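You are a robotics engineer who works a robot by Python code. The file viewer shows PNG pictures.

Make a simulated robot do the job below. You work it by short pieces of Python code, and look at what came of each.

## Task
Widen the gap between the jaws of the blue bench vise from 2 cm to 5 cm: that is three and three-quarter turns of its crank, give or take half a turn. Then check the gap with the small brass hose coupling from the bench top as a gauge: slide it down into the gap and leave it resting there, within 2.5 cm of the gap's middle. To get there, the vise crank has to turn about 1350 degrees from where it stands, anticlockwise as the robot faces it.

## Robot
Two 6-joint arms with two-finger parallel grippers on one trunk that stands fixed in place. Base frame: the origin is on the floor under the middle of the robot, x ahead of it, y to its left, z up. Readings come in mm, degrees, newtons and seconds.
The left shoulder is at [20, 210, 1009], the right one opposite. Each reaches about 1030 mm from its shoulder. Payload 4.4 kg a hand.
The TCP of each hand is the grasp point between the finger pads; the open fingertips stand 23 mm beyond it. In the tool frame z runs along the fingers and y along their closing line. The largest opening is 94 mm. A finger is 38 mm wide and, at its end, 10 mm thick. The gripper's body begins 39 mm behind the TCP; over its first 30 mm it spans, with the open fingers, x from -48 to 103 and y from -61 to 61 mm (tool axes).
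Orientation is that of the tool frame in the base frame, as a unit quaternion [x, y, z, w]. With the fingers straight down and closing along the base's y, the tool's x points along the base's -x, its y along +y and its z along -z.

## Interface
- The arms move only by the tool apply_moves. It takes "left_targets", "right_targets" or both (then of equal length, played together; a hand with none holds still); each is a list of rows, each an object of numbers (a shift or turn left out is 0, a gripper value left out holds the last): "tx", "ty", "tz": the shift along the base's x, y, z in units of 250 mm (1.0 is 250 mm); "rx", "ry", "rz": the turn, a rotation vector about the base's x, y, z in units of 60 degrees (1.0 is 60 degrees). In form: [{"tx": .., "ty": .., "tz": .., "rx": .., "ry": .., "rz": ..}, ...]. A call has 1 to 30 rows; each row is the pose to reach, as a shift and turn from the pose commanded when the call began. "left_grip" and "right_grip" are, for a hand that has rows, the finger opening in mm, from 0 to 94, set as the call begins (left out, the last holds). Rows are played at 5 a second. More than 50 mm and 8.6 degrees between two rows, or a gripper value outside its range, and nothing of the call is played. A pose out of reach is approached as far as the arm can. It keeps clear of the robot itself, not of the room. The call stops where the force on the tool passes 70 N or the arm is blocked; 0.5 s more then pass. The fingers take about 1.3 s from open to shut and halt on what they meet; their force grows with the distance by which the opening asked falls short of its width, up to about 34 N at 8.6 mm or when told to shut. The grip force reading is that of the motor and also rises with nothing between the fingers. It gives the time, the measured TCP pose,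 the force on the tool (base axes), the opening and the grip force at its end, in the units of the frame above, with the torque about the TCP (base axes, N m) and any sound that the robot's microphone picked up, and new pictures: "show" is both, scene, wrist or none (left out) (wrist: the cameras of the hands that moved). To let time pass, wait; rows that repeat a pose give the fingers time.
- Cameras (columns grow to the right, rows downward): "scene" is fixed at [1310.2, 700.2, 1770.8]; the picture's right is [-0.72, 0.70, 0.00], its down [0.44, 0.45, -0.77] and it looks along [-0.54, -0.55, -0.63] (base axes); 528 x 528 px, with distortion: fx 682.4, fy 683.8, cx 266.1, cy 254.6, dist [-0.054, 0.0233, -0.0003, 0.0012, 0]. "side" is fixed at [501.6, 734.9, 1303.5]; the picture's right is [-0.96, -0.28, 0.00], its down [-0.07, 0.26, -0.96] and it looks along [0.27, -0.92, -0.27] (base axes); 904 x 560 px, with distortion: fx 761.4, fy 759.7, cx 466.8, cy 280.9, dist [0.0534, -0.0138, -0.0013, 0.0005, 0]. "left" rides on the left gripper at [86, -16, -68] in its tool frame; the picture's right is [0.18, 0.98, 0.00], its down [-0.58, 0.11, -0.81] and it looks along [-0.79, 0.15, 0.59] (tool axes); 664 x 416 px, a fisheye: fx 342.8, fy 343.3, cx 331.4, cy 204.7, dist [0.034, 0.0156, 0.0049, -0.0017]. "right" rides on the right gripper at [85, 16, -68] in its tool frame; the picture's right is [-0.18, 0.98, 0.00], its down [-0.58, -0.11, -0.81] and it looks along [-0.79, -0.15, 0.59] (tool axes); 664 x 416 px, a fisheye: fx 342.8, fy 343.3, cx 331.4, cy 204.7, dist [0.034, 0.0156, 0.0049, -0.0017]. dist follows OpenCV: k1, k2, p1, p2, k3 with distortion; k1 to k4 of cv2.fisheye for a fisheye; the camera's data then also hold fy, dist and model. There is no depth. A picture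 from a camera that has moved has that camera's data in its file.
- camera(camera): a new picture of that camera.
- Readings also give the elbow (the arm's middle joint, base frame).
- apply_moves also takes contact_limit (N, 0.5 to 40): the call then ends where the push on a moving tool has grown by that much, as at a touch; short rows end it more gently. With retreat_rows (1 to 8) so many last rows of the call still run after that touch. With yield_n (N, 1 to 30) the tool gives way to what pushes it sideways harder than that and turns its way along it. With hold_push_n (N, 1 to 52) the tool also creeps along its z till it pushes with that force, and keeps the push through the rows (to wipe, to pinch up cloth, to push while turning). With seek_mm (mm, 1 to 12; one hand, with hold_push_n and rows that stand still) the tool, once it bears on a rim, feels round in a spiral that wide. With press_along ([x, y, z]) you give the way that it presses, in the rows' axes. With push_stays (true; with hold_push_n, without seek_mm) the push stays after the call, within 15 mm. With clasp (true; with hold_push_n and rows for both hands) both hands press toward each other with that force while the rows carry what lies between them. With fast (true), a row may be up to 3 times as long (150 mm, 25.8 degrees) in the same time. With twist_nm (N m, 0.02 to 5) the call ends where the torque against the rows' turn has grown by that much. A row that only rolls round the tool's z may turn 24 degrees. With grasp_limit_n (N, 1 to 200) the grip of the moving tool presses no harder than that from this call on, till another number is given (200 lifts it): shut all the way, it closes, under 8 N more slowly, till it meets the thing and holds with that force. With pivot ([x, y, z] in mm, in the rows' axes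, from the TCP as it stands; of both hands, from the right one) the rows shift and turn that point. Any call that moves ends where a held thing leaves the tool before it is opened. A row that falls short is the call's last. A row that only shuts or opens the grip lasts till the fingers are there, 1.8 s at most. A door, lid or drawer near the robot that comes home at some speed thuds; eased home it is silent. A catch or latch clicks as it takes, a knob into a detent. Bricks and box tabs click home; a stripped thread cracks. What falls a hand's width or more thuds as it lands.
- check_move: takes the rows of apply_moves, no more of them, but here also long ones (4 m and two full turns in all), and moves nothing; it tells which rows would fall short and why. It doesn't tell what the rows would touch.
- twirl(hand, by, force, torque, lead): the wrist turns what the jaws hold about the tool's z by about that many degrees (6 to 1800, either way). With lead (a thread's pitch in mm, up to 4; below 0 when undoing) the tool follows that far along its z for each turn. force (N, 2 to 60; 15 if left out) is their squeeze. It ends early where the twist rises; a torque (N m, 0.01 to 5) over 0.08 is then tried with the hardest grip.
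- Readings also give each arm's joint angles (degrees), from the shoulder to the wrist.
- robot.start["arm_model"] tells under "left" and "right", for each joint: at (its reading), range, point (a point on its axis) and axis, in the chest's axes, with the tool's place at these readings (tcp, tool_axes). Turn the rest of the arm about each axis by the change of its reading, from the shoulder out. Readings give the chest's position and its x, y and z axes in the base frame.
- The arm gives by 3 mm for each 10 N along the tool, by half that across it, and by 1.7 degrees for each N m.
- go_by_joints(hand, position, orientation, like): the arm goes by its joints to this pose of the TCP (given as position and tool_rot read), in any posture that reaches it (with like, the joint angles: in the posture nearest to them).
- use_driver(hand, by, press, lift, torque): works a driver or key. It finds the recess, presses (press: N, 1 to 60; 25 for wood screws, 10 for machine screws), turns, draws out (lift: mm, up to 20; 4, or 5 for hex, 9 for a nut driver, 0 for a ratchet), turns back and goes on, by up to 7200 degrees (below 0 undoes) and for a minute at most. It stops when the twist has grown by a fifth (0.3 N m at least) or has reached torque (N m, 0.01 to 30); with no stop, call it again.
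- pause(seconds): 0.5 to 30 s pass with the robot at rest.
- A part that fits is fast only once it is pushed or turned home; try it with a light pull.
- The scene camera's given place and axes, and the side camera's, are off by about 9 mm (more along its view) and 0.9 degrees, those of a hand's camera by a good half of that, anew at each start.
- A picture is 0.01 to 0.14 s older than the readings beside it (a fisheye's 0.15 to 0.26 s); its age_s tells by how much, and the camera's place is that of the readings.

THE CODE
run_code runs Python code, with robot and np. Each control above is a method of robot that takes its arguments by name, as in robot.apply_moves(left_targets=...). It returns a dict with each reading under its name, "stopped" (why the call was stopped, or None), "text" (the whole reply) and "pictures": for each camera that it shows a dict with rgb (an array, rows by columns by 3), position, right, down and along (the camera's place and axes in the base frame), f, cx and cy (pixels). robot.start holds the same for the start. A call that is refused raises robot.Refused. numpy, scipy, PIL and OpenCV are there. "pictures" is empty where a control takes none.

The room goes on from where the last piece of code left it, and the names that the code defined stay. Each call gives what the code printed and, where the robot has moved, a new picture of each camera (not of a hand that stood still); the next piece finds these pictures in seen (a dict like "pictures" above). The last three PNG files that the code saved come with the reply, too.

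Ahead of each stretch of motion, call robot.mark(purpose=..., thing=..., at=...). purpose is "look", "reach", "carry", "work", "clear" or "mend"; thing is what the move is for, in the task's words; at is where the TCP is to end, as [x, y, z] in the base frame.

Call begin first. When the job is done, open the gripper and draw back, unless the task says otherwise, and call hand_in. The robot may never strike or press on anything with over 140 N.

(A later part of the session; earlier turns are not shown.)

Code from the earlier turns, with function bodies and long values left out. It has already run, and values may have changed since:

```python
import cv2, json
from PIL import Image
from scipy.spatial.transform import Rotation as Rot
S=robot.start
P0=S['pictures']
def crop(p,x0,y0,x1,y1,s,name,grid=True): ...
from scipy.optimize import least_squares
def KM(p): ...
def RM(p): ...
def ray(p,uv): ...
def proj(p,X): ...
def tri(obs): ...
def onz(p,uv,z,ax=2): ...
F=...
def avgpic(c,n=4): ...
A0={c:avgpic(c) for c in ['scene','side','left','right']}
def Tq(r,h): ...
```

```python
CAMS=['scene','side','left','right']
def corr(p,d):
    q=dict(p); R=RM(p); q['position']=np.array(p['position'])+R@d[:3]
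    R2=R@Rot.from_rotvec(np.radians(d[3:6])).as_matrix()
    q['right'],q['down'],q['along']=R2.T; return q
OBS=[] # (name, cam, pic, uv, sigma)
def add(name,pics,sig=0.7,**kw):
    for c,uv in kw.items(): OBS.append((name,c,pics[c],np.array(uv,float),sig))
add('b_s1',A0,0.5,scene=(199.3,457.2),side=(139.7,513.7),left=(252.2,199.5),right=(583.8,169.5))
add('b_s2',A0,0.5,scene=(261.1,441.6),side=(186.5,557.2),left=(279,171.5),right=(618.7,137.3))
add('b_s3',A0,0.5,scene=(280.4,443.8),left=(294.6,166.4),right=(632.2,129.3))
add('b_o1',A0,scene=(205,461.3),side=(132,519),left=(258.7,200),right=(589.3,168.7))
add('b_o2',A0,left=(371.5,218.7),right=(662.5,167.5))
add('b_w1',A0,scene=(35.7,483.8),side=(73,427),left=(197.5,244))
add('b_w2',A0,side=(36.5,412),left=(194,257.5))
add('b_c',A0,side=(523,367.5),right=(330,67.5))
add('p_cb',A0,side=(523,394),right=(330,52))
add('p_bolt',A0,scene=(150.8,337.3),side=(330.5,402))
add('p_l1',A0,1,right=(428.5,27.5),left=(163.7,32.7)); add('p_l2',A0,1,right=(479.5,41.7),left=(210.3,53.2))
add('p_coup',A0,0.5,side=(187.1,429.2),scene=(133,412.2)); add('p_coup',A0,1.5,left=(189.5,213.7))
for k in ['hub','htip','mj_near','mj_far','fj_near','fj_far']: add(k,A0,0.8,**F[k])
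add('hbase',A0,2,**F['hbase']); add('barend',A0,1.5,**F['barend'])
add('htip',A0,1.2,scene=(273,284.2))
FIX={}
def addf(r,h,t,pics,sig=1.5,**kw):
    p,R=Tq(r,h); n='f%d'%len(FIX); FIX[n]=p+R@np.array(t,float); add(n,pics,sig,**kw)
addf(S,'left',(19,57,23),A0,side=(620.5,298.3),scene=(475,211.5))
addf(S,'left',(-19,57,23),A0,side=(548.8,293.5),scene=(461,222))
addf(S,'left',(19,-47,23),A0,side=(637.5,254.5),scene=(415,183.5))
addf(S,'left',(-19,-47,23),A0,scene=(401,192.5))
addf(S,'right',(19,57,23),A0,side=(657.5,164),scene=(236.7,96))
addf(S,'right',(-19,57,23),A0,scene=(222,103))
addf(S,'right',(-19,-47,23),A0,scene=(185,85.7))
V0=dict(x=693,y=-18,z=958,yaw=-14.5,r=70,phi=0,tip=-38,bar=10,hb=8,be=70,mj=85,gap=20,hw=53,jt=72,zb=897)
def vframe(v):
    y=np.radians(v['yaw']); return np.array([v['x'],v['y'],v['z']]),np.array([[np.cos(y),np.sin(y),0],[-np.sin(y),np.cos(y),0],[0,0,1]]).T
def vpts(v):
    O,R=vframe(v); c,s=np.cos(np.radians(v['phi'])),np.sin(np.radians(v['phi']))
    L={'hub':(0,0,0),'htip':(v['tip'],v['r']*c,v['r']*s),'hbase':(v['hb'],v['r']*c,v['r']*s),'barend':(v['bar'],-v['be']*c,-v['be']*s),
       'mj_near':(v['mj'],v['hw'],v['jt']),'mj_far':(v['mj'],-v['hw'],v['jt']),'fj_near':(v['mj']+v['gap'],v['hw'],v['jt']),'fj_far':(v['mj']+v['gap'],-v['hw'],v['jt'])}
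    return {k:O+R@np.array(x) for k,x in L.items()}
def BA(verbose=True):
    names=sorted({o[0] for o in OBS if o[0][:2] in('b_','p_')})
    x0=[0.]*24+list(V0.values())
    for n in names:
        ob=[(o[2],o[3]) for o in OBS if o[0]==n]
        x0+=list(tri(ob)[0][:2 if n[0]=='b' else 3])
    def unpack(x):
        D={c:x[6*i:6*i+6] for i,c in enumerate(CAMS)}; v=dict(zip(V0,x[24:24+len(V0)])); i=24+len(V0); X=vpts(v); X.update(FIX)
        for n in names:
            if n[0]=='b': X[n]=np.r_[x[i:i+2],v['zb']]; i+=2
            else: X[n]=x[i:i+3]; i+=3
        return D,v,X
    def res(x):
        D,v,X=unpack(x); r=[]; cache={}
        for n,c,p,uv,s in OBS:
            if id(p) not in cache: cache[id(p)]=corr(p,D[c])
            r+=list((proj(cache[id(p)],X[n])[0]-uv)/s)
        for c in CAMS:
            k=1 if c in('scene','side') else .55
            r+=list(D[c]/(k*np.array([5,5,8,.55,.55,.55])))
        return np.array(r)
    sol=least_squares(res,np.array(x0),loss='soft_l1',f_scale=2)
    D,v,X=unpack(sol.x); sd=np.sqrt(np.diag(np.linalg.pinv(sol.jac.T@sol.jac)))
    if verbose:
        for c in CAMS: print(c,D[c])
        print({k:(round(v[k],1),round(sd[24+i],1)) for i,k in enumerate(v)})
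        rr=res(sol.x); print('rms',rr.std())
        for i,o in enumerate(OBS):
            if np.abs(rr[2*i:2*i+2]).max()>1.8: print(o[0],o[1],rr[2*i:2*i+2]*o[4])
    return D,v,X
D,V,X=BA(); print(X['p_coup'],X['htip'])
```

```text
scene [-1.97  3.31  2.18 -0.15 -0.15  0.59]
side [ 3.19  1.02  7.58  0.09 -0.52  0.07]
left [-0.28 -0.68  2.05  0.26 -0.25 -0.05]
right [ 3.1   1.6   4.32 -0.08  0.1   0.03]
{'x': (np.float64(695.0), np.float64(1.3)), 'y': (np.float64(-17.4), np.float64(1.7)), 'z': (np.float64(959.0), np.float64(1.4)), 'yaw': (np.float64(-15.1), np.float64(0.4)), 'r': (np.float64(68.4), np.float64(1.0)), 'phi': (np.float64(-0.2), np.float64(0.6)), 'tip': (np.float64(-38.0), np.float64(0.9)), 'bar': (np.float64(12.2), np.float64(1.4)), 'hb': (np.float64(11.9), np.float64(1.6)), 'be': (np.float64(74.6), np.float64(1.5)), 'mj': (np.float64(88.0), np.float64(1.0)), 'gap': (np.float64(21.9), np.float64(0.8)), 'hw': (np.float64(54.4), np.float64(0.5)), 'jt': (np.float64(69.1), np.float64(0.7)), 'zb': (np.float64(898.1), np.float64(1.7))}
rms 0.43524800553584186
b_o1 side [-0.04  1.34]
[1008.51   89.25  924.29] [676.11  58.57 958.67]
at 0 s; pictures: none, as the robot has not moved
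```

```python
AM=S['arm_model']; CH=np.array(S['chest position'],float)
def fk(h,q,pts=False):
    m=AM[h]; R=np.eye(3); t=np.zeros(3); out=[]
    for i in range(7):
        ax=np.array(m['axis'][i]); p=np.array(m['point'][i]); out.append(R@p+t+CH)
        if np.linalg.norm(ax)<.5: continue
        Ri=Rot.from_rotvec(ax/np.linalg.norm(ax)*np.radians(q[i]-m['at'][i])).as_matrix()
        t=t+R@(p-Ri@p); R=R@Ri
    P=R@np.array(m['tcp'])+t+CH; T=R@np.array(m['tool_axes']).T
    return (P,T,np.array(out)) if pts else (P,T)
IDX=[0,1,3,4,5,6]
def ik(h,P,T,q0):
    rg=np.array(AM[h]['range'])[IDX]
    def f(x):
        q=np.zeros(7);q[IDX]=x; p,t=fk(h,q); return np.r_[p-P,200*Rot.from_matrix(t@T.T).as_rotvec()]
    s=least_squares(f,np.clip(np.array(q0,float)[IDX],rg[:,0]+.01,rg[:,1]-.01),bounds=(rg[:,0],rg[:,1]))
    q=np.zeros(7);q[IDX]=s.x; return q,np.linalg.norm(s.fun)
def ori(yaw,pitch,roll):
    # z heading yaw, pitched down by pitch; roll 0 = camera above
    y,p=np.radians([yaw,pitch]); z=np.array([np.cos(y)*np.cos(p),np.sin(y)*np.cos(p),-np.sin(p)]); x=np.array([np.cos(y)*np.sin(p),np.sin(y)*np.sin(p),np.cos(p)])
    return np.array([x,np.cross(z,x),z]).T@Rot.from_rotvec([0,0,np.radians(roll)]).as_matrix()
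qL=np.array(S['left_joint angles']); qR=np.array(S['right_joint angles'])
O,RV=vframe(V)
for h,q0 in(('left',qL),('right',qR)):
  for roll in(180,90,-90,0):
    for ph in (0,90,180,270):
        P=O+RV@np.array([-25,68*np.cos(np.radians(ph)),68*np.sin(np.radians(ph))])
        best=[]
        for j7 in(-120,0,120):
            qq=q0.copy();qq[5]=-50;qq[4]=0;qq[1]=40;qq[6]=j7; best.append(ik(h,P,ori(-15,0,roll),qq))
        print(h,roll,ph,*min(best,key=lambda a:a[1]))
for pit in(25,30,35,40,45):
  for yaw in (-7,):
    P=np.array([1000,90,930.])
    print(pit,[ik('left',P,ori(yaw,pit,0),[-10,80,0,20,j5,30,j7]) for j5,j7 in((0,-160),(0,160))])
```

```text
left 180 0 [-17.78  49.88   0.   117.64   3.81 -72.46 -20.25] 3.619106922681143e-13
left 180 90 [-27.29  45.27   0.   115.68  14.33 -66.39 -24.07] 2.88473590162431e-13
left 180 180 [-31.92  55.63   0.   112.7   18.48 -73.81 -23.11] 2.8357681728069627e-13
left 180 270 [-22.58  60.32   0.   114.53   8.55 -79.81 -20.19] 1.6586319300884353e-13
left 90 0 [-17.77  49.88   0.   117.64   3.81 -72.46  69.75] 3.0456080204667145e-13
left 90 90 [-27.29  45.27   0.   115.68  14.33 -66.39  65.93] 3.203975071581927e-13
left 90 180 [-31.92  55.63   0.   112.7   18.48 -73.81  66.89] 2.6832785187807587e-13
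left 90 270 [-22.58  60.32   0.   114.53   8.55 -79.81  69.81] 1.972732521872393e-13
left -90 0 [ -17.78   49.88    0.    117.64    3.81  -72.46 -110.25] 9.83133893293023e-13
left -90 90 [ -27.29   45.27    0.    115.68   14.33  -66.39 -114.07] 3.645996351294285e-13
left -90 180 [ -31.92   55.63    0.    112.7    18.48  -73.81 -113.11] 7.01299720253479e-13
left -90 270 [ -22.58   60.32    0.    114.53    8.55  -79.81 -110.19] 6.209426327850997e-13
left 0 0 [-17.78  49.88   0.   117.64   3.81 -72.46 159.75] 1.4567860326344357e-13
left 0 90 [-27.29  45.27   0.   115.68  14.33 -66.39 155.93] 4.715995965427675e-14
left 0 180 [-31.92  55.63   0.   112.7   18.48 -73.82 156.89] 2.0581720595063726e-13
left 0 270 [-22.58  60.32   0.   114.53   8.55 -79.81 159.81] 1.8372933024201947e-13
right 180 0 [-33.62  60.94   0.    95.45  48.64 -79.23 -36.99] 1.3066896267192967e-13
right 180 90 [-31.42  49.53   0.   104.98  46.8  -77.29 -37.78] 3.319445806675824e-13
right 180 180 [-24.64  52.49   0.   113.44  38.83 -84.11 -28.22] 1.749689076273041e-13
right 180 270 [-27.46  63.95   0.   103.51  41.54 -85.69 -27.73] 3.280843741622947e-13
right 90 0 [ -33.62   60.94    0.     95.45   48.64  -79.23 -126.99] 3.893933406669786e-13
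right 90 90 [ -31.42   49.53    0.    104.98   46.8   -77.29 -127.78] 3.763284702376048e-13
right 90 180 [ -24.64   52.49    0.    113.44   38.83  -84.11 -118.22] 3.6638602282505843e-13
right 90 270 [ -27.46   63.95    0.    103.51   41.54  -85.69 -117.73] 2.000126366758508e-13
right -90 0 [-33.62  60.94   0.    95.45  48.64 -79.23  53.01] 1.6529688141103842e-13
right -90 90 [-31.42  49.53   0.   104.98  46.8  -77.29  52.22] 3.7203758051289717e-13
right -90 180 [-24.64  52.49   0.   113.44  38.83 -84.11  61.78] 1.663295607219754e-13
right -90 270 [-27.46  63.95   0.   103.51  41.54 -85.69  62.27] 3.0510887736547044e-13
right 0 0 [-33.62  60.94   0.    95.45  48.64 -79.23 143.01] 2.00372377916247e-13
right 0 90 [-31.42  49.53   0.   104.98  46.8  -77.29 142.22] 2.3822709802573246e-13
right 0 180 [-24.64  52.49   0.   113.44  38.83 -84.11 151.78] 5.806452112990234e-13
right 0 270 [-27.46  63.95   0.   103.51  41.54 -85.69 152.27] 2.74861691753682e-13
25 [(array([  -2.72,   75.01,    0.  ,   46.46, -139.22,    7.38,  -60.42]), np.float64(2.8789009781238966e-13)), (array([ -8.94,  79.22,   0.  ,  30.74,  -9.9 ,   8.77, 172.  ]), np.float64(33.82520122085649))]
30 [(array([  -5.73,   74.8 ,    0.  ,   48.  , -102.26,    9.3 ,  -95.45]), np.float64(3.0356692409822513e-13)), (array([ -9.79,  91.31,   0.  ,   2.  , -12.11,  30.47, 172.  ]), np.float64(27.412993325493268))]
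35 [(array([  -9.77,   77.26,    0.  ,   39.25,  -55.79,   16.83, -140.  ]), np.float64(1.18320136240428e-12)), (array([ -9.97,  90.65,   0.  ,   2.  , -12.43,  35.23, 172.  ]), np.float64(28.40738501905396))]
40 [(array([ -11.4 ,   84.59,    0.  ,   18.21,  -31.52,   32.42, -164.94]), np.float64(1.5753311661711968)), (array([-10.14,  90.07,   0.  ,   2.  , -12.79,  39.63, 172.  ]), np.float64(31.541215065606895))]
45 [(array([ -11.69,   84.23,    0.  ,   17.71,  -29.98,   36.76, -166.28]), np.float64(10.96816244209959)), (array([-10.31,  89.58,   0.  ,   2.  , -13.19,  43.73, 172.  ]), np.float64(36.65579890159546))]
at 0 s; pictures: none, as the robot has not moved
```

```python
C0={c:corr(A0[c],D[c]) for c in CAMS}
loc=lambda P:(np.array(P)-O)@RV
print('corner',X['b_c'],loc(X['b_c']),'coup',loc(X['p_coup']))
for uv in[(241,366),(300,445),(355,525),(199,333),(110,369)]: 
    P=onz(C0['scene'],uv,V['zb']); print(uv,P,loc(P))
def bestik(h,P,T,seeds):
    return min([ik(h,P,T,s) for s in seeds],key=lambda a:round(a[1],1))
for pit in(28,32,36):
  for yaw in (-10,-15,-20,-25):
    T=ori(yaw,pit,0); P=np.array([1008.5,89,917.])-T@np.array([-12,0,15])
    print(pit,yaw,P,*ik('left',P,T,[-10,80,0,30,10,20,150]))
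print('regrip')
for P in([845,80,935],[850,100,935]):
 for pit in(90,85,80):
  for yaw in(-15,-30,0):
    print(P,pit,yaw,*ik('left',np.array(P),ori(yaw,pit,0),[-10,70,0,30,-10,80,150]))
print('gap')
for z in(1010,1080):
 for roll in(0,180):
  for pit in(90,85):
    print(z,roll,pit,*bestik('left',np.array([777,-39.5,z]),ori(-15,pit,roll),[[-20,60,0,30,-10,80,j] for j in(150,0,-150)]))
```

```text
corner [ 711.29 -248.03  898.14] [  75.75 -218.49  -60.82] coup [274.92 184.54 -34.67]
(241, 366) [812.66 119.67 898.14] [ 77.9  162.92 -60.82]
(300, 445) [856.39 296.58 898.14] [ 74.06 345.12 -60.82]
(355, 525) [897.28 437.81 898.14] [ 76.78 492.12 -60.82]
(199, 333) [813.06  11.33 898.14] [106.49  58.42 -60.82]
(110, 369) [973.22 -30.48 898.14] [272.01  59.75 -60.82]
28 -10 [1001.01   90.32  934.64] [ -9.94  91.3    0.     2.   -12.26  29.06 172.  ] 17.90489788531039
28 -15 [1001.15   90.97  934.64] [ -9.44  78.34   0.    31.03 -12.38  13.13 172.  ] 8.763228969640377
28 -20 [1001.35   91.6   934.64] [ -9.21  78.47   0.    28.61  -2.45  15.93 160.2 ] 3.1580177471018476e-13
28 -25 [1001.6    92.22  934.64] [ -8.25  81.44   0.    18.86   9.99  24.81 145.82] 7.28666974732595e-13
32 -10 [1002.23   90.1   935.13] [-10.09  90.74   0.     2.   -12.53  32.83 172.  ] 17.182418630289543
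32 -15 [1002.36   90.65  935.13] [-10.3   90.72   0.     2.   -12.85  33.42 171.91] 1.5609838641939608
32 -20 [1002.52   91.18  935.13] [ -9.53  81.68   0.    20.48  -5.85  24.67 163.44] 3.018153818012856e-13
32 -25 [1002.73   91.69  935.13] [ -8.74  85.07   0.    10.52   3.63  32.43 151.95] 3.115617755423857
36 -10 [1003.5    89.88  935.52] [-10.25  90.25   0.     2.   -12.83  36.33 172.  ] 19.413350245747043
36 -15 [1003.59   90.32  935.52] [-10.36  88.04   0.     6.8  -13.19  34.63 172.  ] 4.978749892985772
36 -20 [1003.72   90.74  935.52] [ -9.9   84.62   0.    13.16  -8.18  32.21 165.45] 5.065856153108109
36 -25 [1003.89   91.15  935.52] [ -9.21  84.57   0.    11.44  -0.55  34.67 155.68] 9.443137390733835
regrip
[845, 80, 935] 90 -15 [-14.85  86.89   0.     2.   -18.75  96.23 172.  ] 24.207740978270028
[845, 80, 935] 90 -30 [-15.34  74.72   0.    29.88 -19.54  81.43 169.31] 2.027445085674094e-12
[845, 80, 935] 90 0 [-13.82  86.44   0.     2.   -17.31  95.94 172.  ] 74.82826469957148
[845, 80, 935] 85 -15 [-14.7   86.71   0.     2.   -18.02  93.48 172.  ] 26.86705747844826
[845, 80, 935] 85 -30 [-15.1   69.62   0.    40.87 -19.15  70.87 170.88] 2.8268385793455026e-11
[845, 80, 935] 85 0 [-13.72  86.31   0.     2.   -16.86  93.11 172.  ] 75.53381947275206
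[845, 80, 935] 80 -15 [-13.58  71.19   0.    35.39 -13.78  71.18 172.  ] 42.45765159425049
[845, 80, 935] 80 -30 [-14.81  66.13   0.    48.49 -18.92  61.94 171.75] 3.0223682873989697e-10
[845, 80, 935] 80 0 [-13.62  86.22   0.     2.   -16.41  90.28 172.  ] 77.85457600658195
[850, 100, 935] 90 -15 [-13.63  86.47   0.     2.   -19.01  95.95 172.  ] 19.41499327326054
[850, 100, 935] 90 -30 [-14.01  75.31   0.    27.53 -19.6   82.66 167.49] 1.9359428389682058e-13
[850, 100, 935] 90 0 [-12.59  86.02   0.     2.   -17.54  95.67 172.  ] 70.05489582337037
[850, 100, 935] 85 -15 [-13.47  86.3    0.     2.   -18.25  93.2  172.  ] 21.936298038966306
[850, 100, 935] 85 -30 [-13.75  69.78   0.    39.45 -19.06  71.65 169.18] 2.1482152035553248e-13
[850, 100, 935] 85 0 [-12.49  85.89   0.     2.   -17.06  92.85 172.  ] 70.56449057216906
[850, 100, 935] 80 -15 [-12.42  71.21   0.    34.51 -14.42  71.65 172.  ] 37.84543174148581
[850, 100, 935] 80 -30 [-13.44  66.16   0.    47.28 -18.65  62.65 169.98] 4.192790761588578e-13
[850, 100, 935] 80 0 [-12.38  85.8    0.     2.   -16.59  90.01 172.  ] 72.81145877232733
gap
1010 0 90 [ -26.05   65.12    0.     46.44  -18.35   78.17 -163.61] 2.8579867794111114e-13
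1010 0 85 [ -26.21   61.85    0.     53.81  -20.27   69.57 -161.62] 2.584779384804338e-11
1010 180 90 [-26.05  65.12   0.    46.43 -18.35  78.17  16.38] 2.639259619904794e-14
1010 180 85 [-26.21  61.86   0.    53.8  -20.27  69.57  18.37] 3.628569071571785e-13
1080 0 90 [ -27.58   65.56    0.     35.25  -17.7    88.84 -165.55] 3.723364415866442e-12
1080 0 85 [ -27.77   61.13    0.     44.99  -19.19   79.05 -163.54] 5.026271460673784e-13
1080 180 90 [-27.58  65.57   0.    35.23 -17.7   88.85  14.45] 3.6273752700792885e-13
1080 180 85 [-27.77  61.13   0.    44.98 -19.19  79.05  16.46] 5.977554474174056e-13
at 0 s; pictures: none, as the robot has not moved
```

```python
CMD={h:Tq(S,h) for h in('left','right')}
LOG=[]
def torows(h,poses):
    p0,R0=CMD[h]; out=[]
    for p,R in poses:
        t=(np.array(p)-p0)/250; r=np.degrees(Rot.from_matrix(R@R0.T).as_rotvec())/60
        out.append(dict(tx=float(t[0]),ty=float(t[1]),tz=float(t[2]),rx=float(r[0]),ry=float(r[1]),rz=float(r[2])))
    return out
def prof(n,a=3,b=3):
    w=np.array([min(1,(i+.7)/a if a else 1,(n-i-.3)/b if b else 1) for i in range(n)]); return np.cumsum(w)/w.sum()
def slerp(R0,R1,s): return Rot.from_rotvec(s*Rot.from_matrix(R1@R0.T).as_rotvec()).as_matrix()@R0
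def bez(pts,s):
    pts=[np.array(p,float) for p in pts]
    while len(pts)>1: pts=[a+(b-a)*s for a,b in zip(pts,pts[1:])]
    return pts[0]
def line(h,P,T,n,via=(),a=3,b=3):
    p0,R0=CMD[h]; return [(bez([p0,*via,P],s),slerp(R0,T,s)) for s in prof(n,a,b)]
def steps(h,poses):
    ps=[CMD[h]]+list(poses)
    return max(np.linalg.norm(b[0]-a[0]) for a,b in zip(ps,ps[1:])),max(np.degrees(Rot.from_matrix(b[1]@a[1].T).magnitude()) for a,b in zip(ps,ps[1:]))
def go(quiet=False,**kw):
    args={};last={}
    for k,v in kw.items():
        if k in('left','right'): args[k+'_targets']=torows(k,v); last[k]=(np.array(v[-1][0],float),v[-1][1])
        else: args[k]=v
    r=robot.apply_moves(**args); LOG.append(r)
    for h in last: CMD[h]=last[h] if not r['stopped'] else Tq(r,h)
    if not quiet: print(r['text'])
    return r
TC=ori(V['yaw'],0,180)
Ppre=O+RV@np.array([-78,V['r'],0])
path=line('right',Ppre,TC,16,via=[Ppre+RV@np.array([-60,-30,40])])
print(steps('right',path),robot.check_move(right_targets=torows('right',path))['text'])
robot.mark(purpose='reach',thing='vise crank',at=(O+RV@np.array([-22,V['r'],0])).round(1).tolist())
r=go(right=path,right_grip=46); print(Ppre)
```

```text
(np.float64(45.00158515684988), np.float64(6.79013477341397)) every row is in reach
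t: 3.7
left_position: [552.8, 276.6, 1205.9]
left_tool_rot: [0.0, 1.0, 0.001, 0.001]
left_ft_force: [0.6, -0.4, -0.9]
left_wrist_torque: [-0.01, 0.04, -0.01]
left_grip_width: 93.8
left_grip_force: 0.0
left_joint angles: [-14.1, 15.3, 0.0, 94.8, -20.1, 75.9, 20.1]
left_elbow: [178.5, 323.0, 1436.7]
right_position: [637.6, 67.4, 958.0]
right_tool_rot: [0.094, 0.7, -0.093, 0.702]
right_ft_force: [-0.2, 0.2, 0.3]
right_wrist_torque: [0.01, 0.02, 0.0]
right_grip_width: 45.9
right_grip_force: 0.1
right_joint angles: [-27.0, 58.8, 0.0, 118.1, -138.9, 93.0, 158.7]
right_elbow: [392.7, -103.7, 1270.3]
right joints allow a turn about the tool's z of: [10.0, -330.0]
chest position: [0.6, -0.1, 1008.5]
chest axes: [[1.0, 0.0, -0.0001], [0.0, 1.0, 0.0], [0.0001, 0.0, 1.0]]
[637.53  68.97 958.96]
at 4 s; pictures: scene, right, side
```

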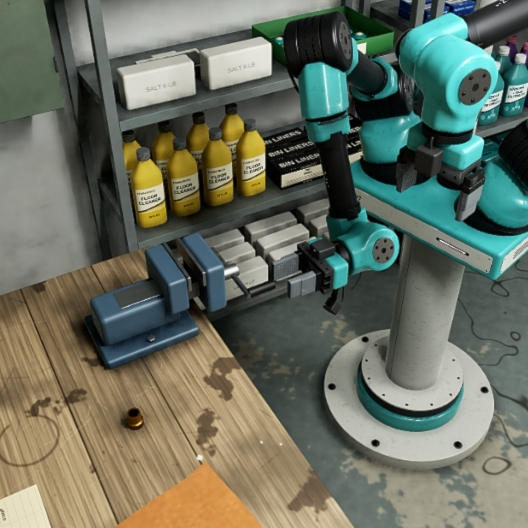

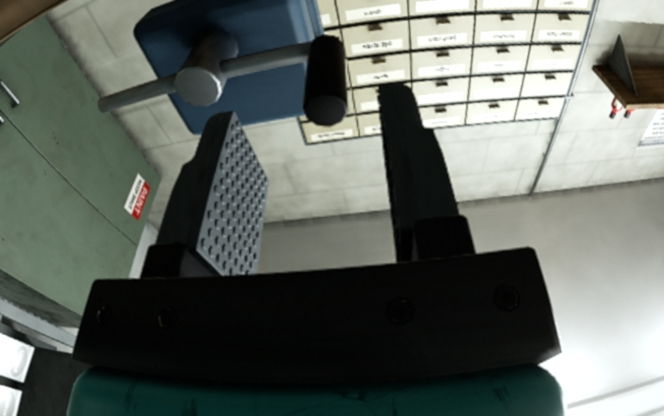

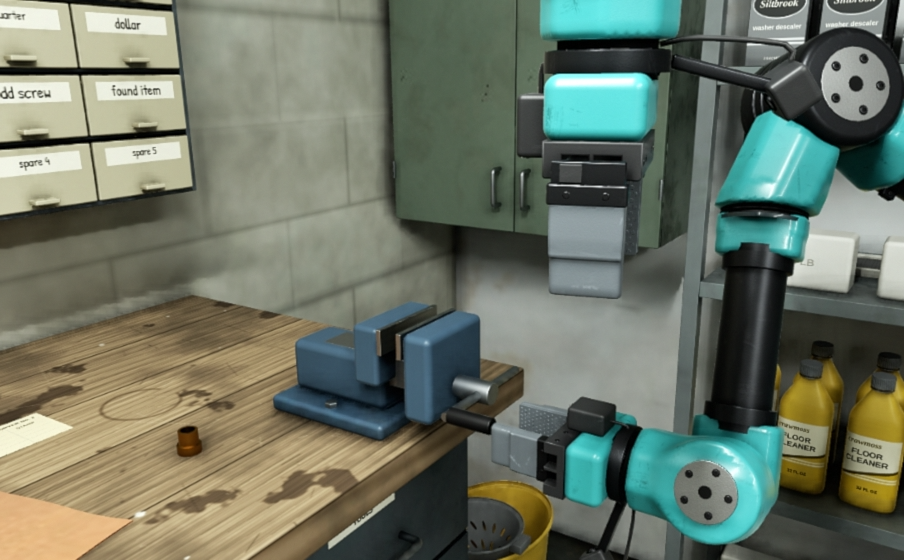

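```python
r1=r
A1={c:avgpic(c,3) for c in ['scene','side','right']}
def gam(p,g=.55): return (255*(p['rgb']/255.)**g).astype(np.uint8)
crop(gam(A1['right']),85,20,255,130,6,'a.png')
crop(gam(A1['right']),280,20,400,140,8,'b.png')
crop(A1['side'],430,370,600,490,6,'c.png')
cr=corr(A1['right'],D['right'])
for k in('hub','htip','hbase','barend'): print(k,proj(cr,X[k]))
q=np.array(r['right_joint angles']); print(fk('right',q)[0])
for a in(-22,-54):
    for ph in range(0,360,45):
        P=O+RV@np.array([a,69*np.cos(np.radians(ph)),69*np.sin(np.radians(ph))]); print(a,ph,ik('right',P,TC,q)[0])
```

```text
hub [[196.32  86.92]]
htip [[325.6  107.62]]
hbase [[326.79  46.74]]
barend [[102.82 105.41]]
[638.13  68.11 959.25]
-22 0 [ -23.13   59.94    0.    110.7  -142.79   87.67  154.92]
-22 45 [ -23.2    53.77    0.    113.86 -142.61   85.29  153.09]
-22 90 [ -19.81   48.42    0.    119.41 -145.98   85.02  153.79]
-22 135 [ -14.41   47.33    0.    124.08 -151.46   87.57  156.48]
-22 180 [ -10.3    51.61    0.    125.05 -155.57   92.07  159.2 ]
-22 225 [ -10.38   58.33    0.    121.77 -155.4    95.22  160.63]
-22 270 [ -14.49   63.15    0.    116.29 -151.32   94.63  160.32]
-22 315 [ -19.72   63.68    0.    111.73 -146.2    91.31  158.03]
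-54 0 [ -25.34   59.23    0.    115.02 -140.63   90.68  156.93]
-54 45 [ -25.43   52.92    0.    118.19 -140.52   88.26  154.93]
-54 90 [ -21.98   47.53    0.    123.83 -143.95   88.13  155.5 ]
-54 135 [ -16.4    46.58    0.    128.63 -149.51   91.    158.16]
-54 180 [ -12.09   51.18    0.    129.67 -153.66   95.88  160.97]
-54 225 [ -12.16   58.12    0.    126.33 -153.37   99.1   162.59]
-54 270 [ -16.45   62.89    0.    120.74 -149.12   98.23  162.45]
-54 315 [ -21.85   63.2     0.    116.09 -143.97   94.55  160.17]
at 4 s; pictures: a.png, b.png, c.png
```

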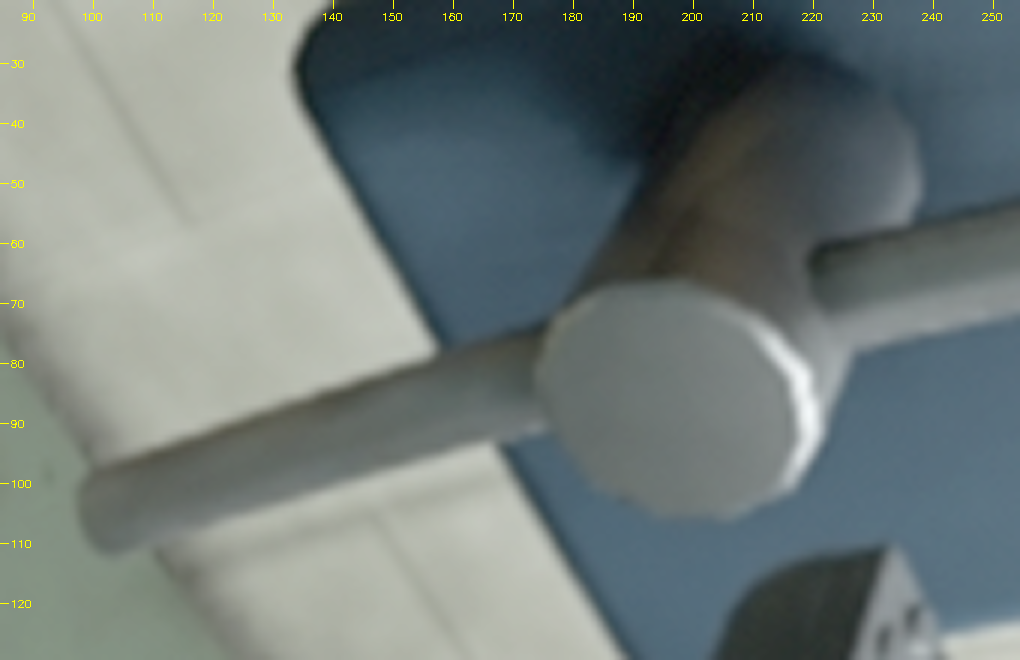

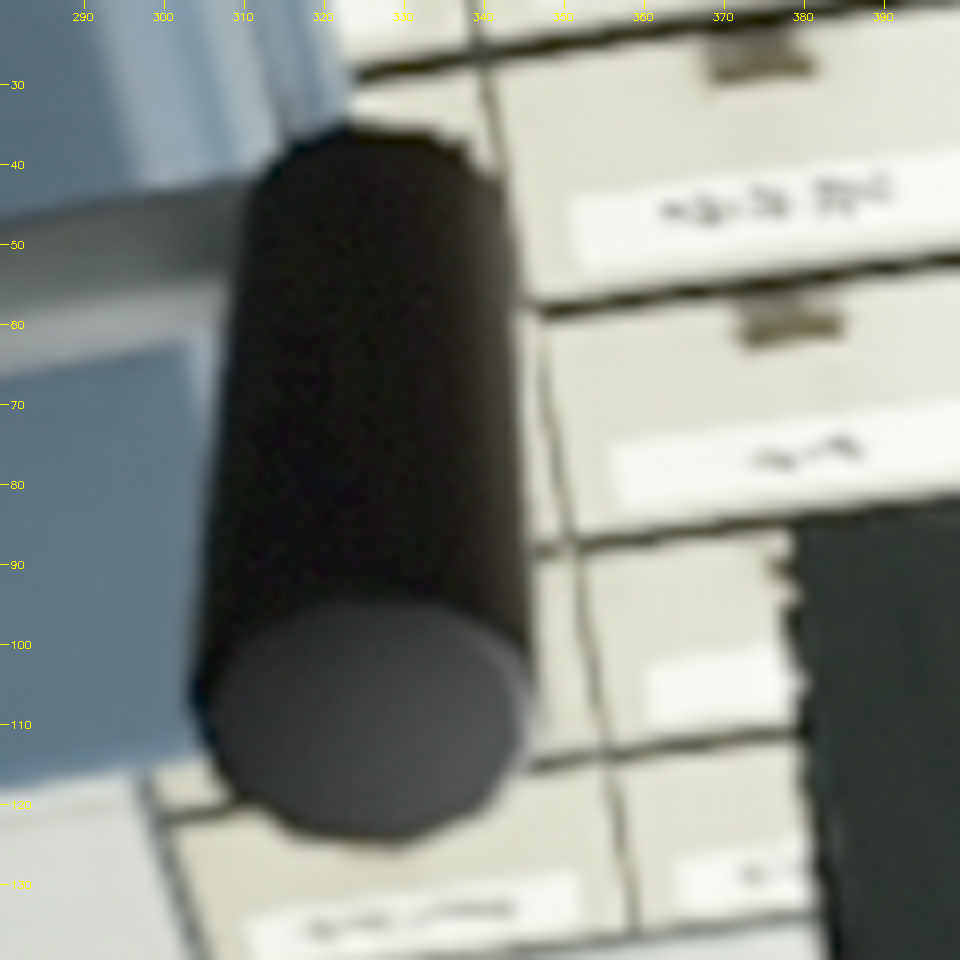

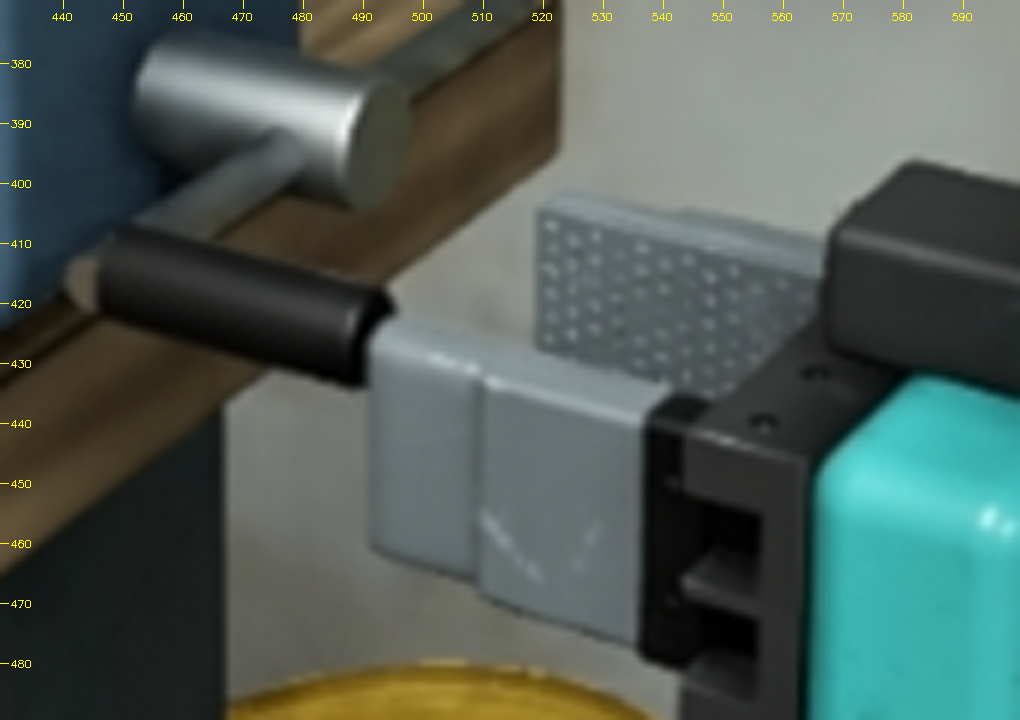

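```python
add('hub',A1,0.8,right=(197.6,86)); add('htip',A1,0.8,right=(325.6,109.5)); add('barend',A1,1.2,right=(103,104.7)); add('hbase',A1,2,right=(326.7,47))
addf(r1,'right',(-19,33,23),A1,1,side=(491,425)); addf(r1,'right',(19,33,23),A1,1,side=(491,461)); addf(r1,'right',(-19,-23,23),A1,1,side=(518.7,404))
D,V,X=BA(); O,RV=vframe(V); print(X['htip'],X['p_coup'])
# keep the bookkeeping on the measured pose
CMD['right']=Tq(r1,'right')
TC=ori(V['yaw'],0,180)
ph0=np.radians(V['phi'])
Pg=O+RV@np.array([-22,V['r']*np.cos(ph0),V['r']*np.sin(ph0)]); print(Pg)
assert np.linalg.norm(Pg-[691.6,54.4,959])<4
robot.mark(purpose='reach',thing='vise crank',at=Pg.round(1).tolist())
r=go(True,right=line('right',Pg,TC,5,a=2,b=2))
def brief(r,h): print(r['t'],r['stopped'],'p',np.array(r[h+'_position']),'loc',loc(r[h+'_position']),'F',np.array(r[h+'_ft_force']),'T',np.array(r[h+'_wrist_torque']),'w',r[h+'_grip_width'],r[h+'_grip_force'],[l for l in r['text'].split('\n') if 'sound' in l or 'heard' in l])
brief(r,'right')
r=go(True,right=[CMD['right']],right_grip=0); brief(r,'right')
```

```text
scene [-1.99  3.36  2.1  -0.15 -0.13  0.56]
side [ 3.49  1.09  7.3   0.12 -0.58  0.11]
left [-0.05 -0.46  2.16  0.21 -0.21 -0.07]
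right [ 3.88  1.53  3.84 -0.19  0.11 -0.  ]
{'x': (np.float64(695.7), np.float64(0.7)), 'y': (np.float64(-16.5), np.float64(1.5)), 'z': (np.float64(959.3), np.float64(0.9)), 'yaw': (np.float64(-15.1), np.float64(0.3)), 'r': (np.float64(68.0), np.float64(0.7)), 'phi': (np.float64(0.1), np.float64(0.3)), 'tip': (np.float64(-38.8), np.float64(0.7)), 'bar': (np.float64(12.0), np.float64(1.1)), 'hb': (np.float64(11.7), np.float64(1.3)), 'be': (np.float64(74.9), np.float64(1.1)), 'mj': (np.float64(87.6), np.float64(0.9)), 'gap': (np.float64(21.9), np.float64(0.8)), 'hw': (np.float64(54.4), np.float64(0.5)), 'jt': (np.float64(69.3), np.float64(0.7)), 'zb': (np.float64(898.9), np.float64(1.2))}
rms 0.4384498661652204
b_o1 side [-0.04  1.33]
[676.04  59.29 959.43] [1008.68   90.18  925.07]
[692.23  54.91 959.43]
5.0 None p [692.3  55.8 961.7] loc [-22.17  68.91   2.36] F [-0.1 -0.8  0.3] T [-0.01  0.    0.03] w 45.9 0.1 []
5.8 None p [692.   55.9 961.6] loc [-22.48  68.93   2.26] F [ 0.5  0.4 -0.7] T [ 0.01 -0.06 -0.18] w 18.1 33.4 []
at 6 s; pictures: scene, right, side
```

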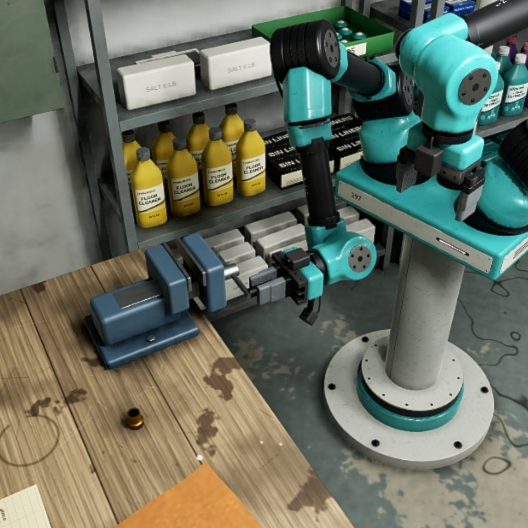

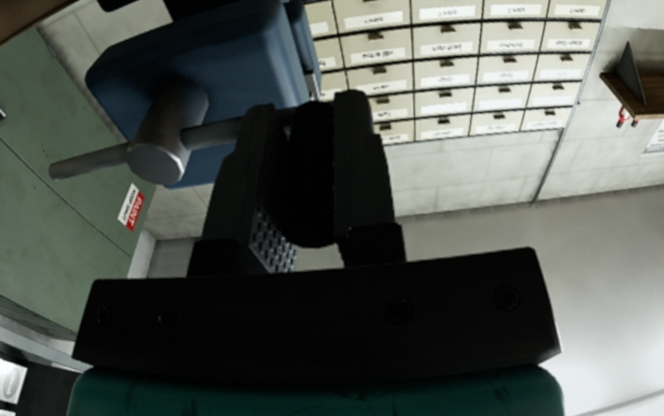

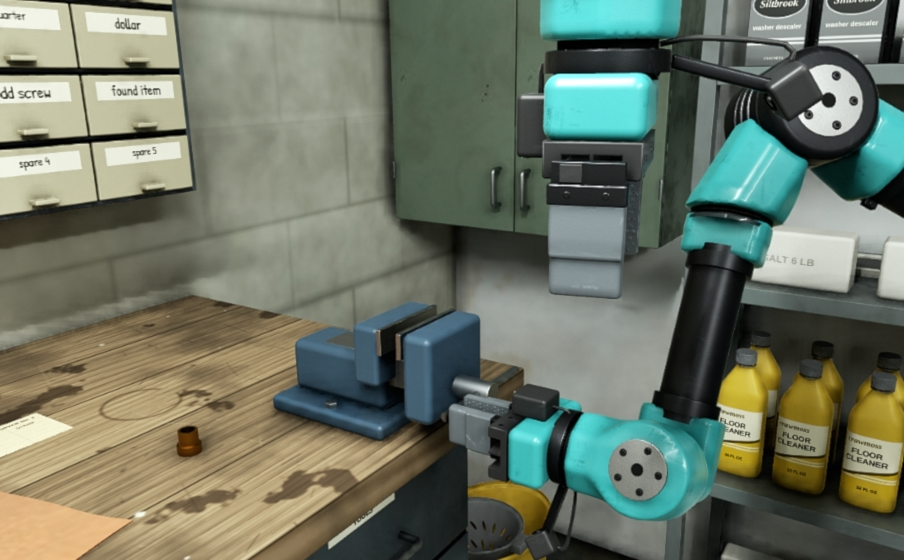

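```python
RAD=68.3; ang=0.; PG=CMD['right'][0].copy(); off=np.zeros(3)
def hel(t):
    p=-np.radians(t); return PG+RV@(np.array([-8*t/360,RAD*(np.cos(p)-1),RAD*np.sin(p)])+off)
def crank(to,n,a=2,b=2,**kw):
    global ang
    r=go(True,right=[(hel(ang+(to-ang)*s),TC) for s in prof(n,a,b)],**kw)
    if not r['stopped']: ang=to
    brief(r,'right'); f=np.array(r['right_ft_force'])@RV; p=-np.radians(to)
    print('   ang',to,'F axial,radial,tangential',np.array([f[0],f[1]*np.cos(p)+f[2]*np.sin(p),f[1]*np.sin(p)-f[2]*np.cos(p)]),'Tloc',np.array(r['right_wrist_torque'])@RV,'err',(np.array(r['right_position'])-hel(to))@RV)
    return r
robot.mark(purpose='work',thing='vise crank',at=hel(1350).round(1).tolist())
r=crank(90,8)
if not r['stopped'] and np.linalg.norm(r['right_ft_force'])<25: r=crank(180,7)
```

```text
7.8 None p [671.9  -7.3 891.3] loc [-25.41   2.67 -68.04] F [0.8 5.2 0.2] T [-0.28 -0.04 -0.27] w 18.1 33.9 []
   ang 90 F axial,radial,tangential [-0.58 -0.2  -5.23] Tloc [-0.26 -0.11 -0.27] err [-1.41  2.94  0.17]
9.6 None p [651.3 -75.1 958.4] loc [-27.62 -68.15  -0.94] F [ 2.2  4.6 -2.5] T [-0.29 -0.02 -0.24] w 17.8 34.3 []
   ang 180 F axial,radial,tangential [ 0.92 -5.01 -2.5 ] Tloc [-0.27 -0.09 -0.24] err [-1.62  0.41 -1.03]
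at 10 s; pictures: scene, right, side
```

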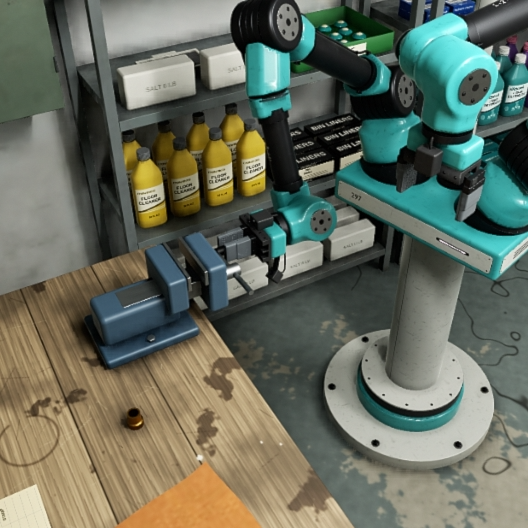

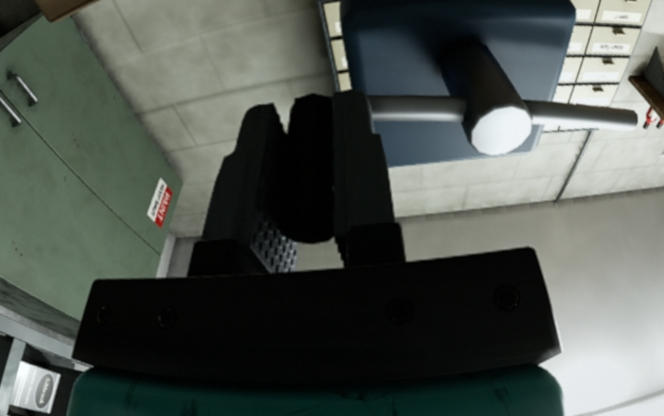

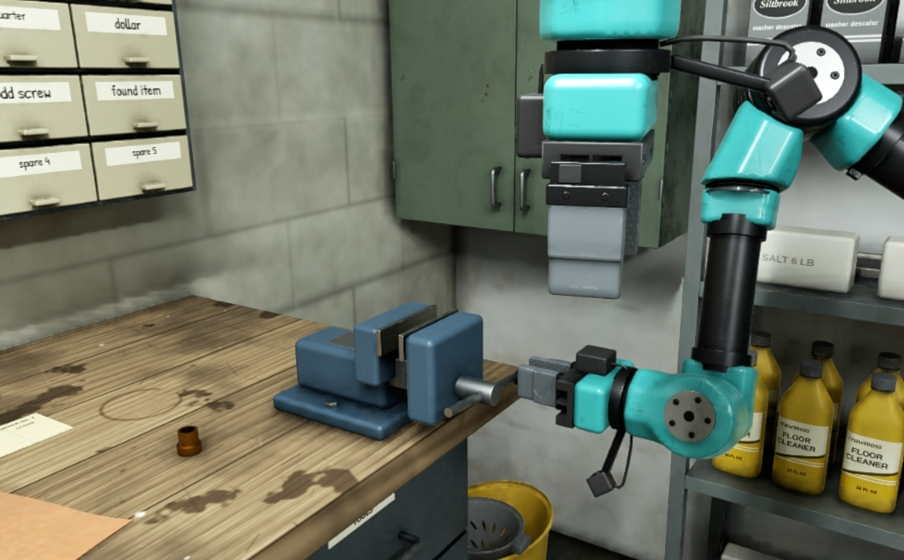

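```python
def overlay(p,t,name,cam='right',g=.5,s=2):
    c=corr(p,D[cam]); im=cv2.resize(gam(p,g),None,fx=s,fy=s,interpolation=cv2.INTER_CUBIC)
    ph=-np.radians(t); da=-8*t/360; u=np.array([0,np.cos(ph),np.sin(ph)])
    def circ(ctr,rad):
        th=np.linspace(0,2*np.pi,40); return [ctr+rad*np.array([0,np.cos(a),np.sin(a)]) for a in th]
    for L in(circ(np.array([da,0,0]),13),circ(np.array([da+V['tip'],0,0])+68*u,9),[np.array([da+12,0,0])+k*u for k in np.linspace(-75,75,20)]):
        uv=(proj(c,O+np.array(L)@RV.T)+.5)*s; cv2.polylines(im,[uv.astype(np.int32)],False,(255,0,0),1)
    Image.fromarray(im).save(name)
overlay(seen['right'],180,'a.png')
```

```text
at 10 s; pictures: a.png
```

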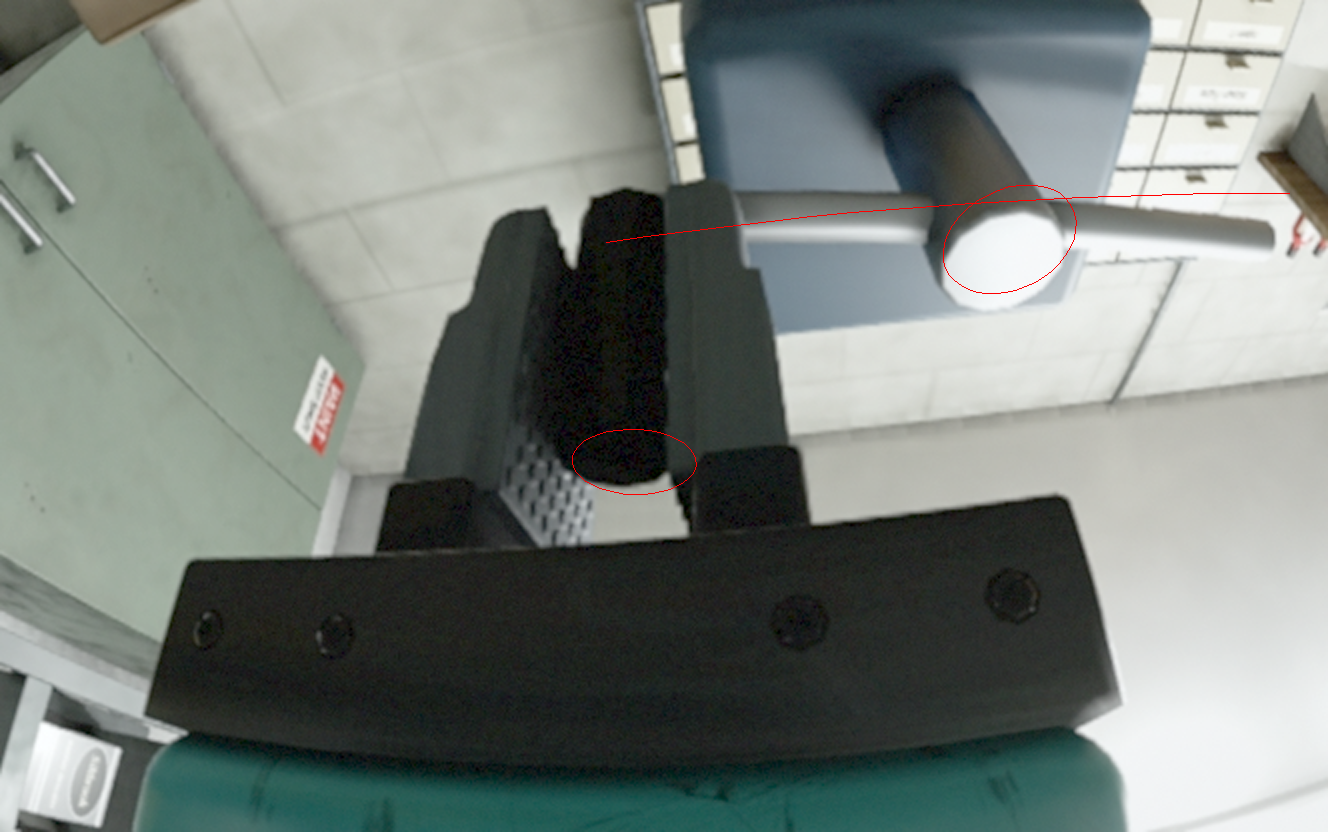

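```python
A2={c:avgpic(c,3) for c in CAMS}
print(seen['right']['age_s'],A2['right']['age_s'],seen['right']['position'],A2['right']['position'],r['right_tool_rot'])
overlay(A2['right'],180,'a.png')
overlay(A2['left'],180,'b.png','left',.7,5); Image.open('b.png').crop((0,100,1000,1000)).save('b.png')
overlay(A2['side'],180,'c.png','side',.7,5); Image.open('c.png').crop((1800,1450,3000,2250)).save('c.png')
```

```text
0.22 0.22 [589.6 -41.7 872. ] [589.6 -41.7 872. ] [0.091, 0.702, -0.098, 0.7]
at 10 s; pictures: a.png, b.png, c.png
```

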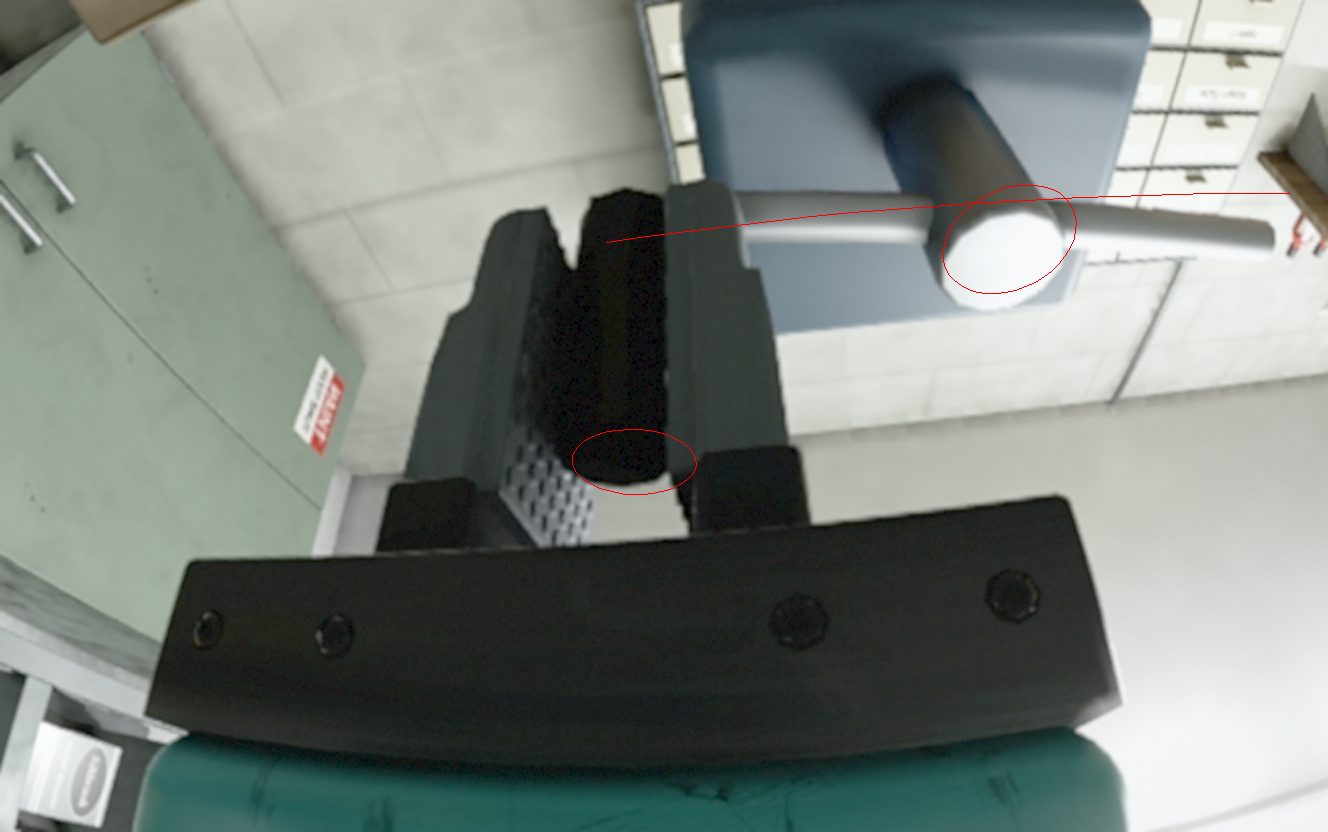

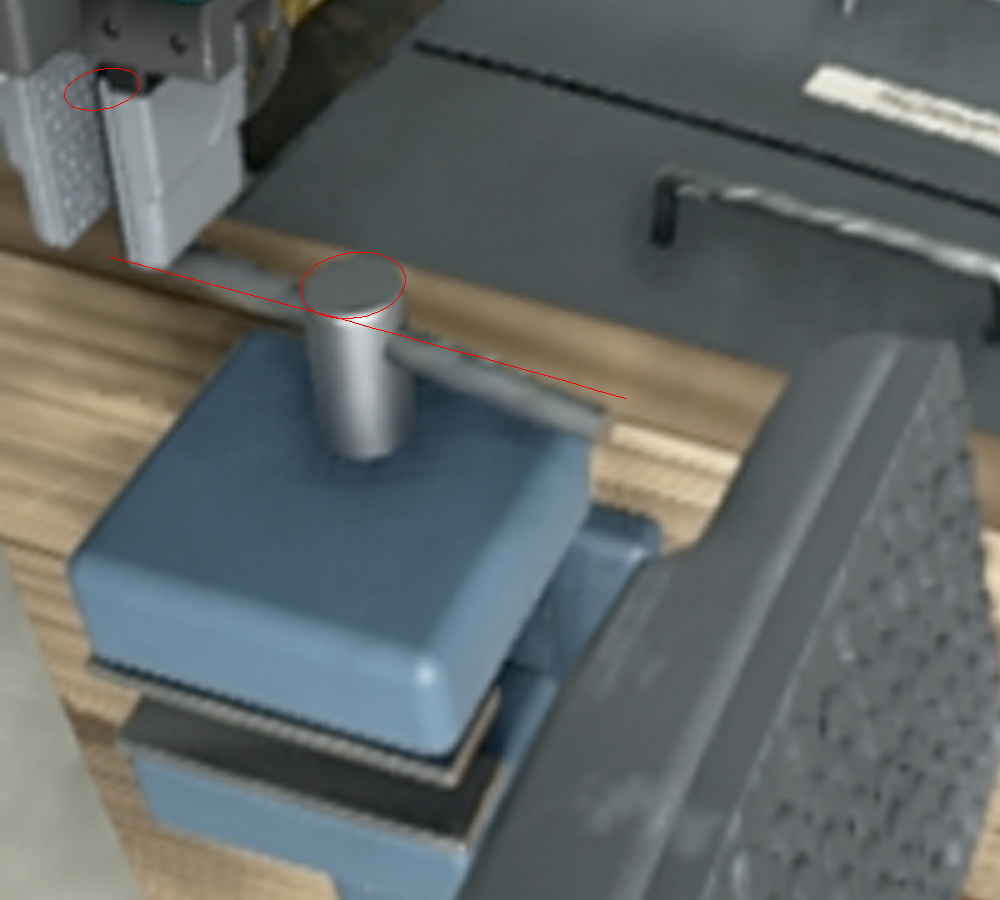

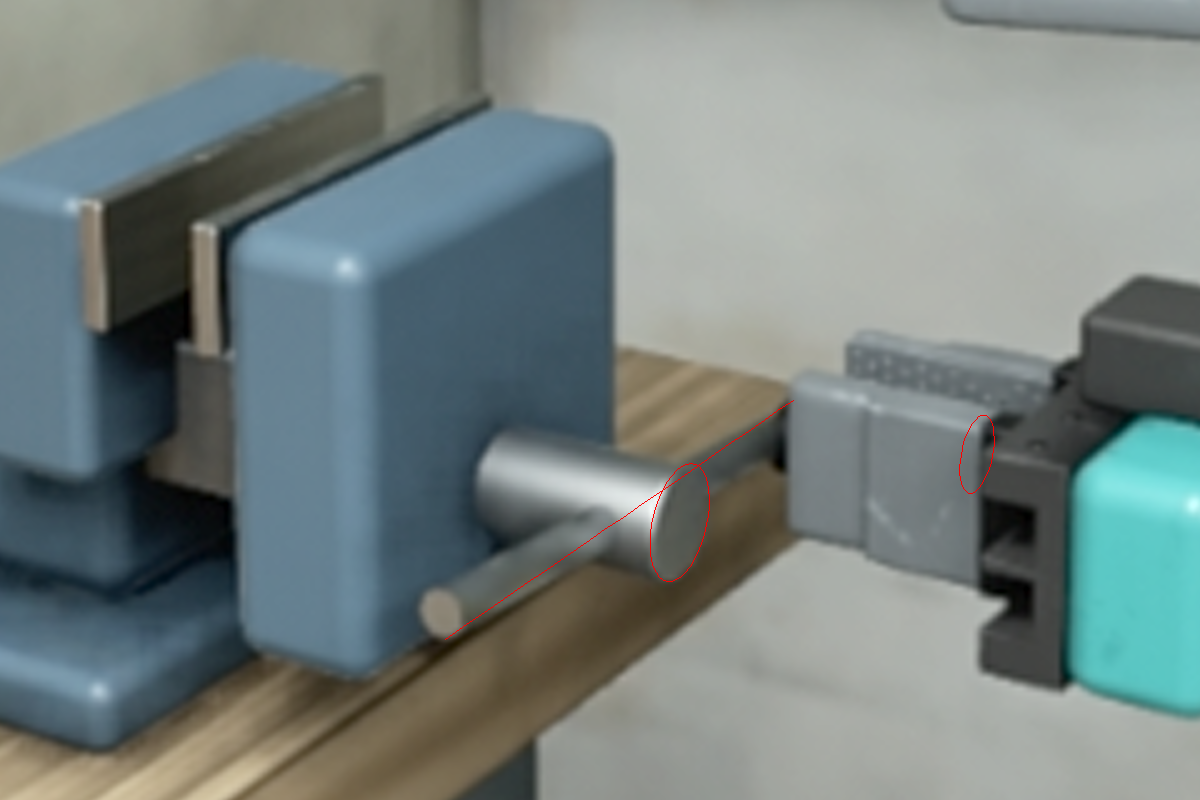

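```python
r=crank(380,14)
overlay(avgpic('right',1),380,'a.png')
overlay(avgpic('side',1),380,'c.png','side',.7,5); Image.open('c.png').crop((1800,1450,3000,2550)).save('c.png')
```

```text
12.8 None p [683.6  56.3 939. ] loc [-30.7   67.12 -20.34] F [5.4 7.7 2.8] T [-0.32  0.03 -0.35] w 17.8 34.0 []
   ang 380 F axial,radial,tangential [ 3.21  7.35 -5.66] Tloc [-0.32 -0.05 -0.35] err [-0.25  3.21  2.93]
at 13 s; pictures: scene, right, side, a.png, c.png
```

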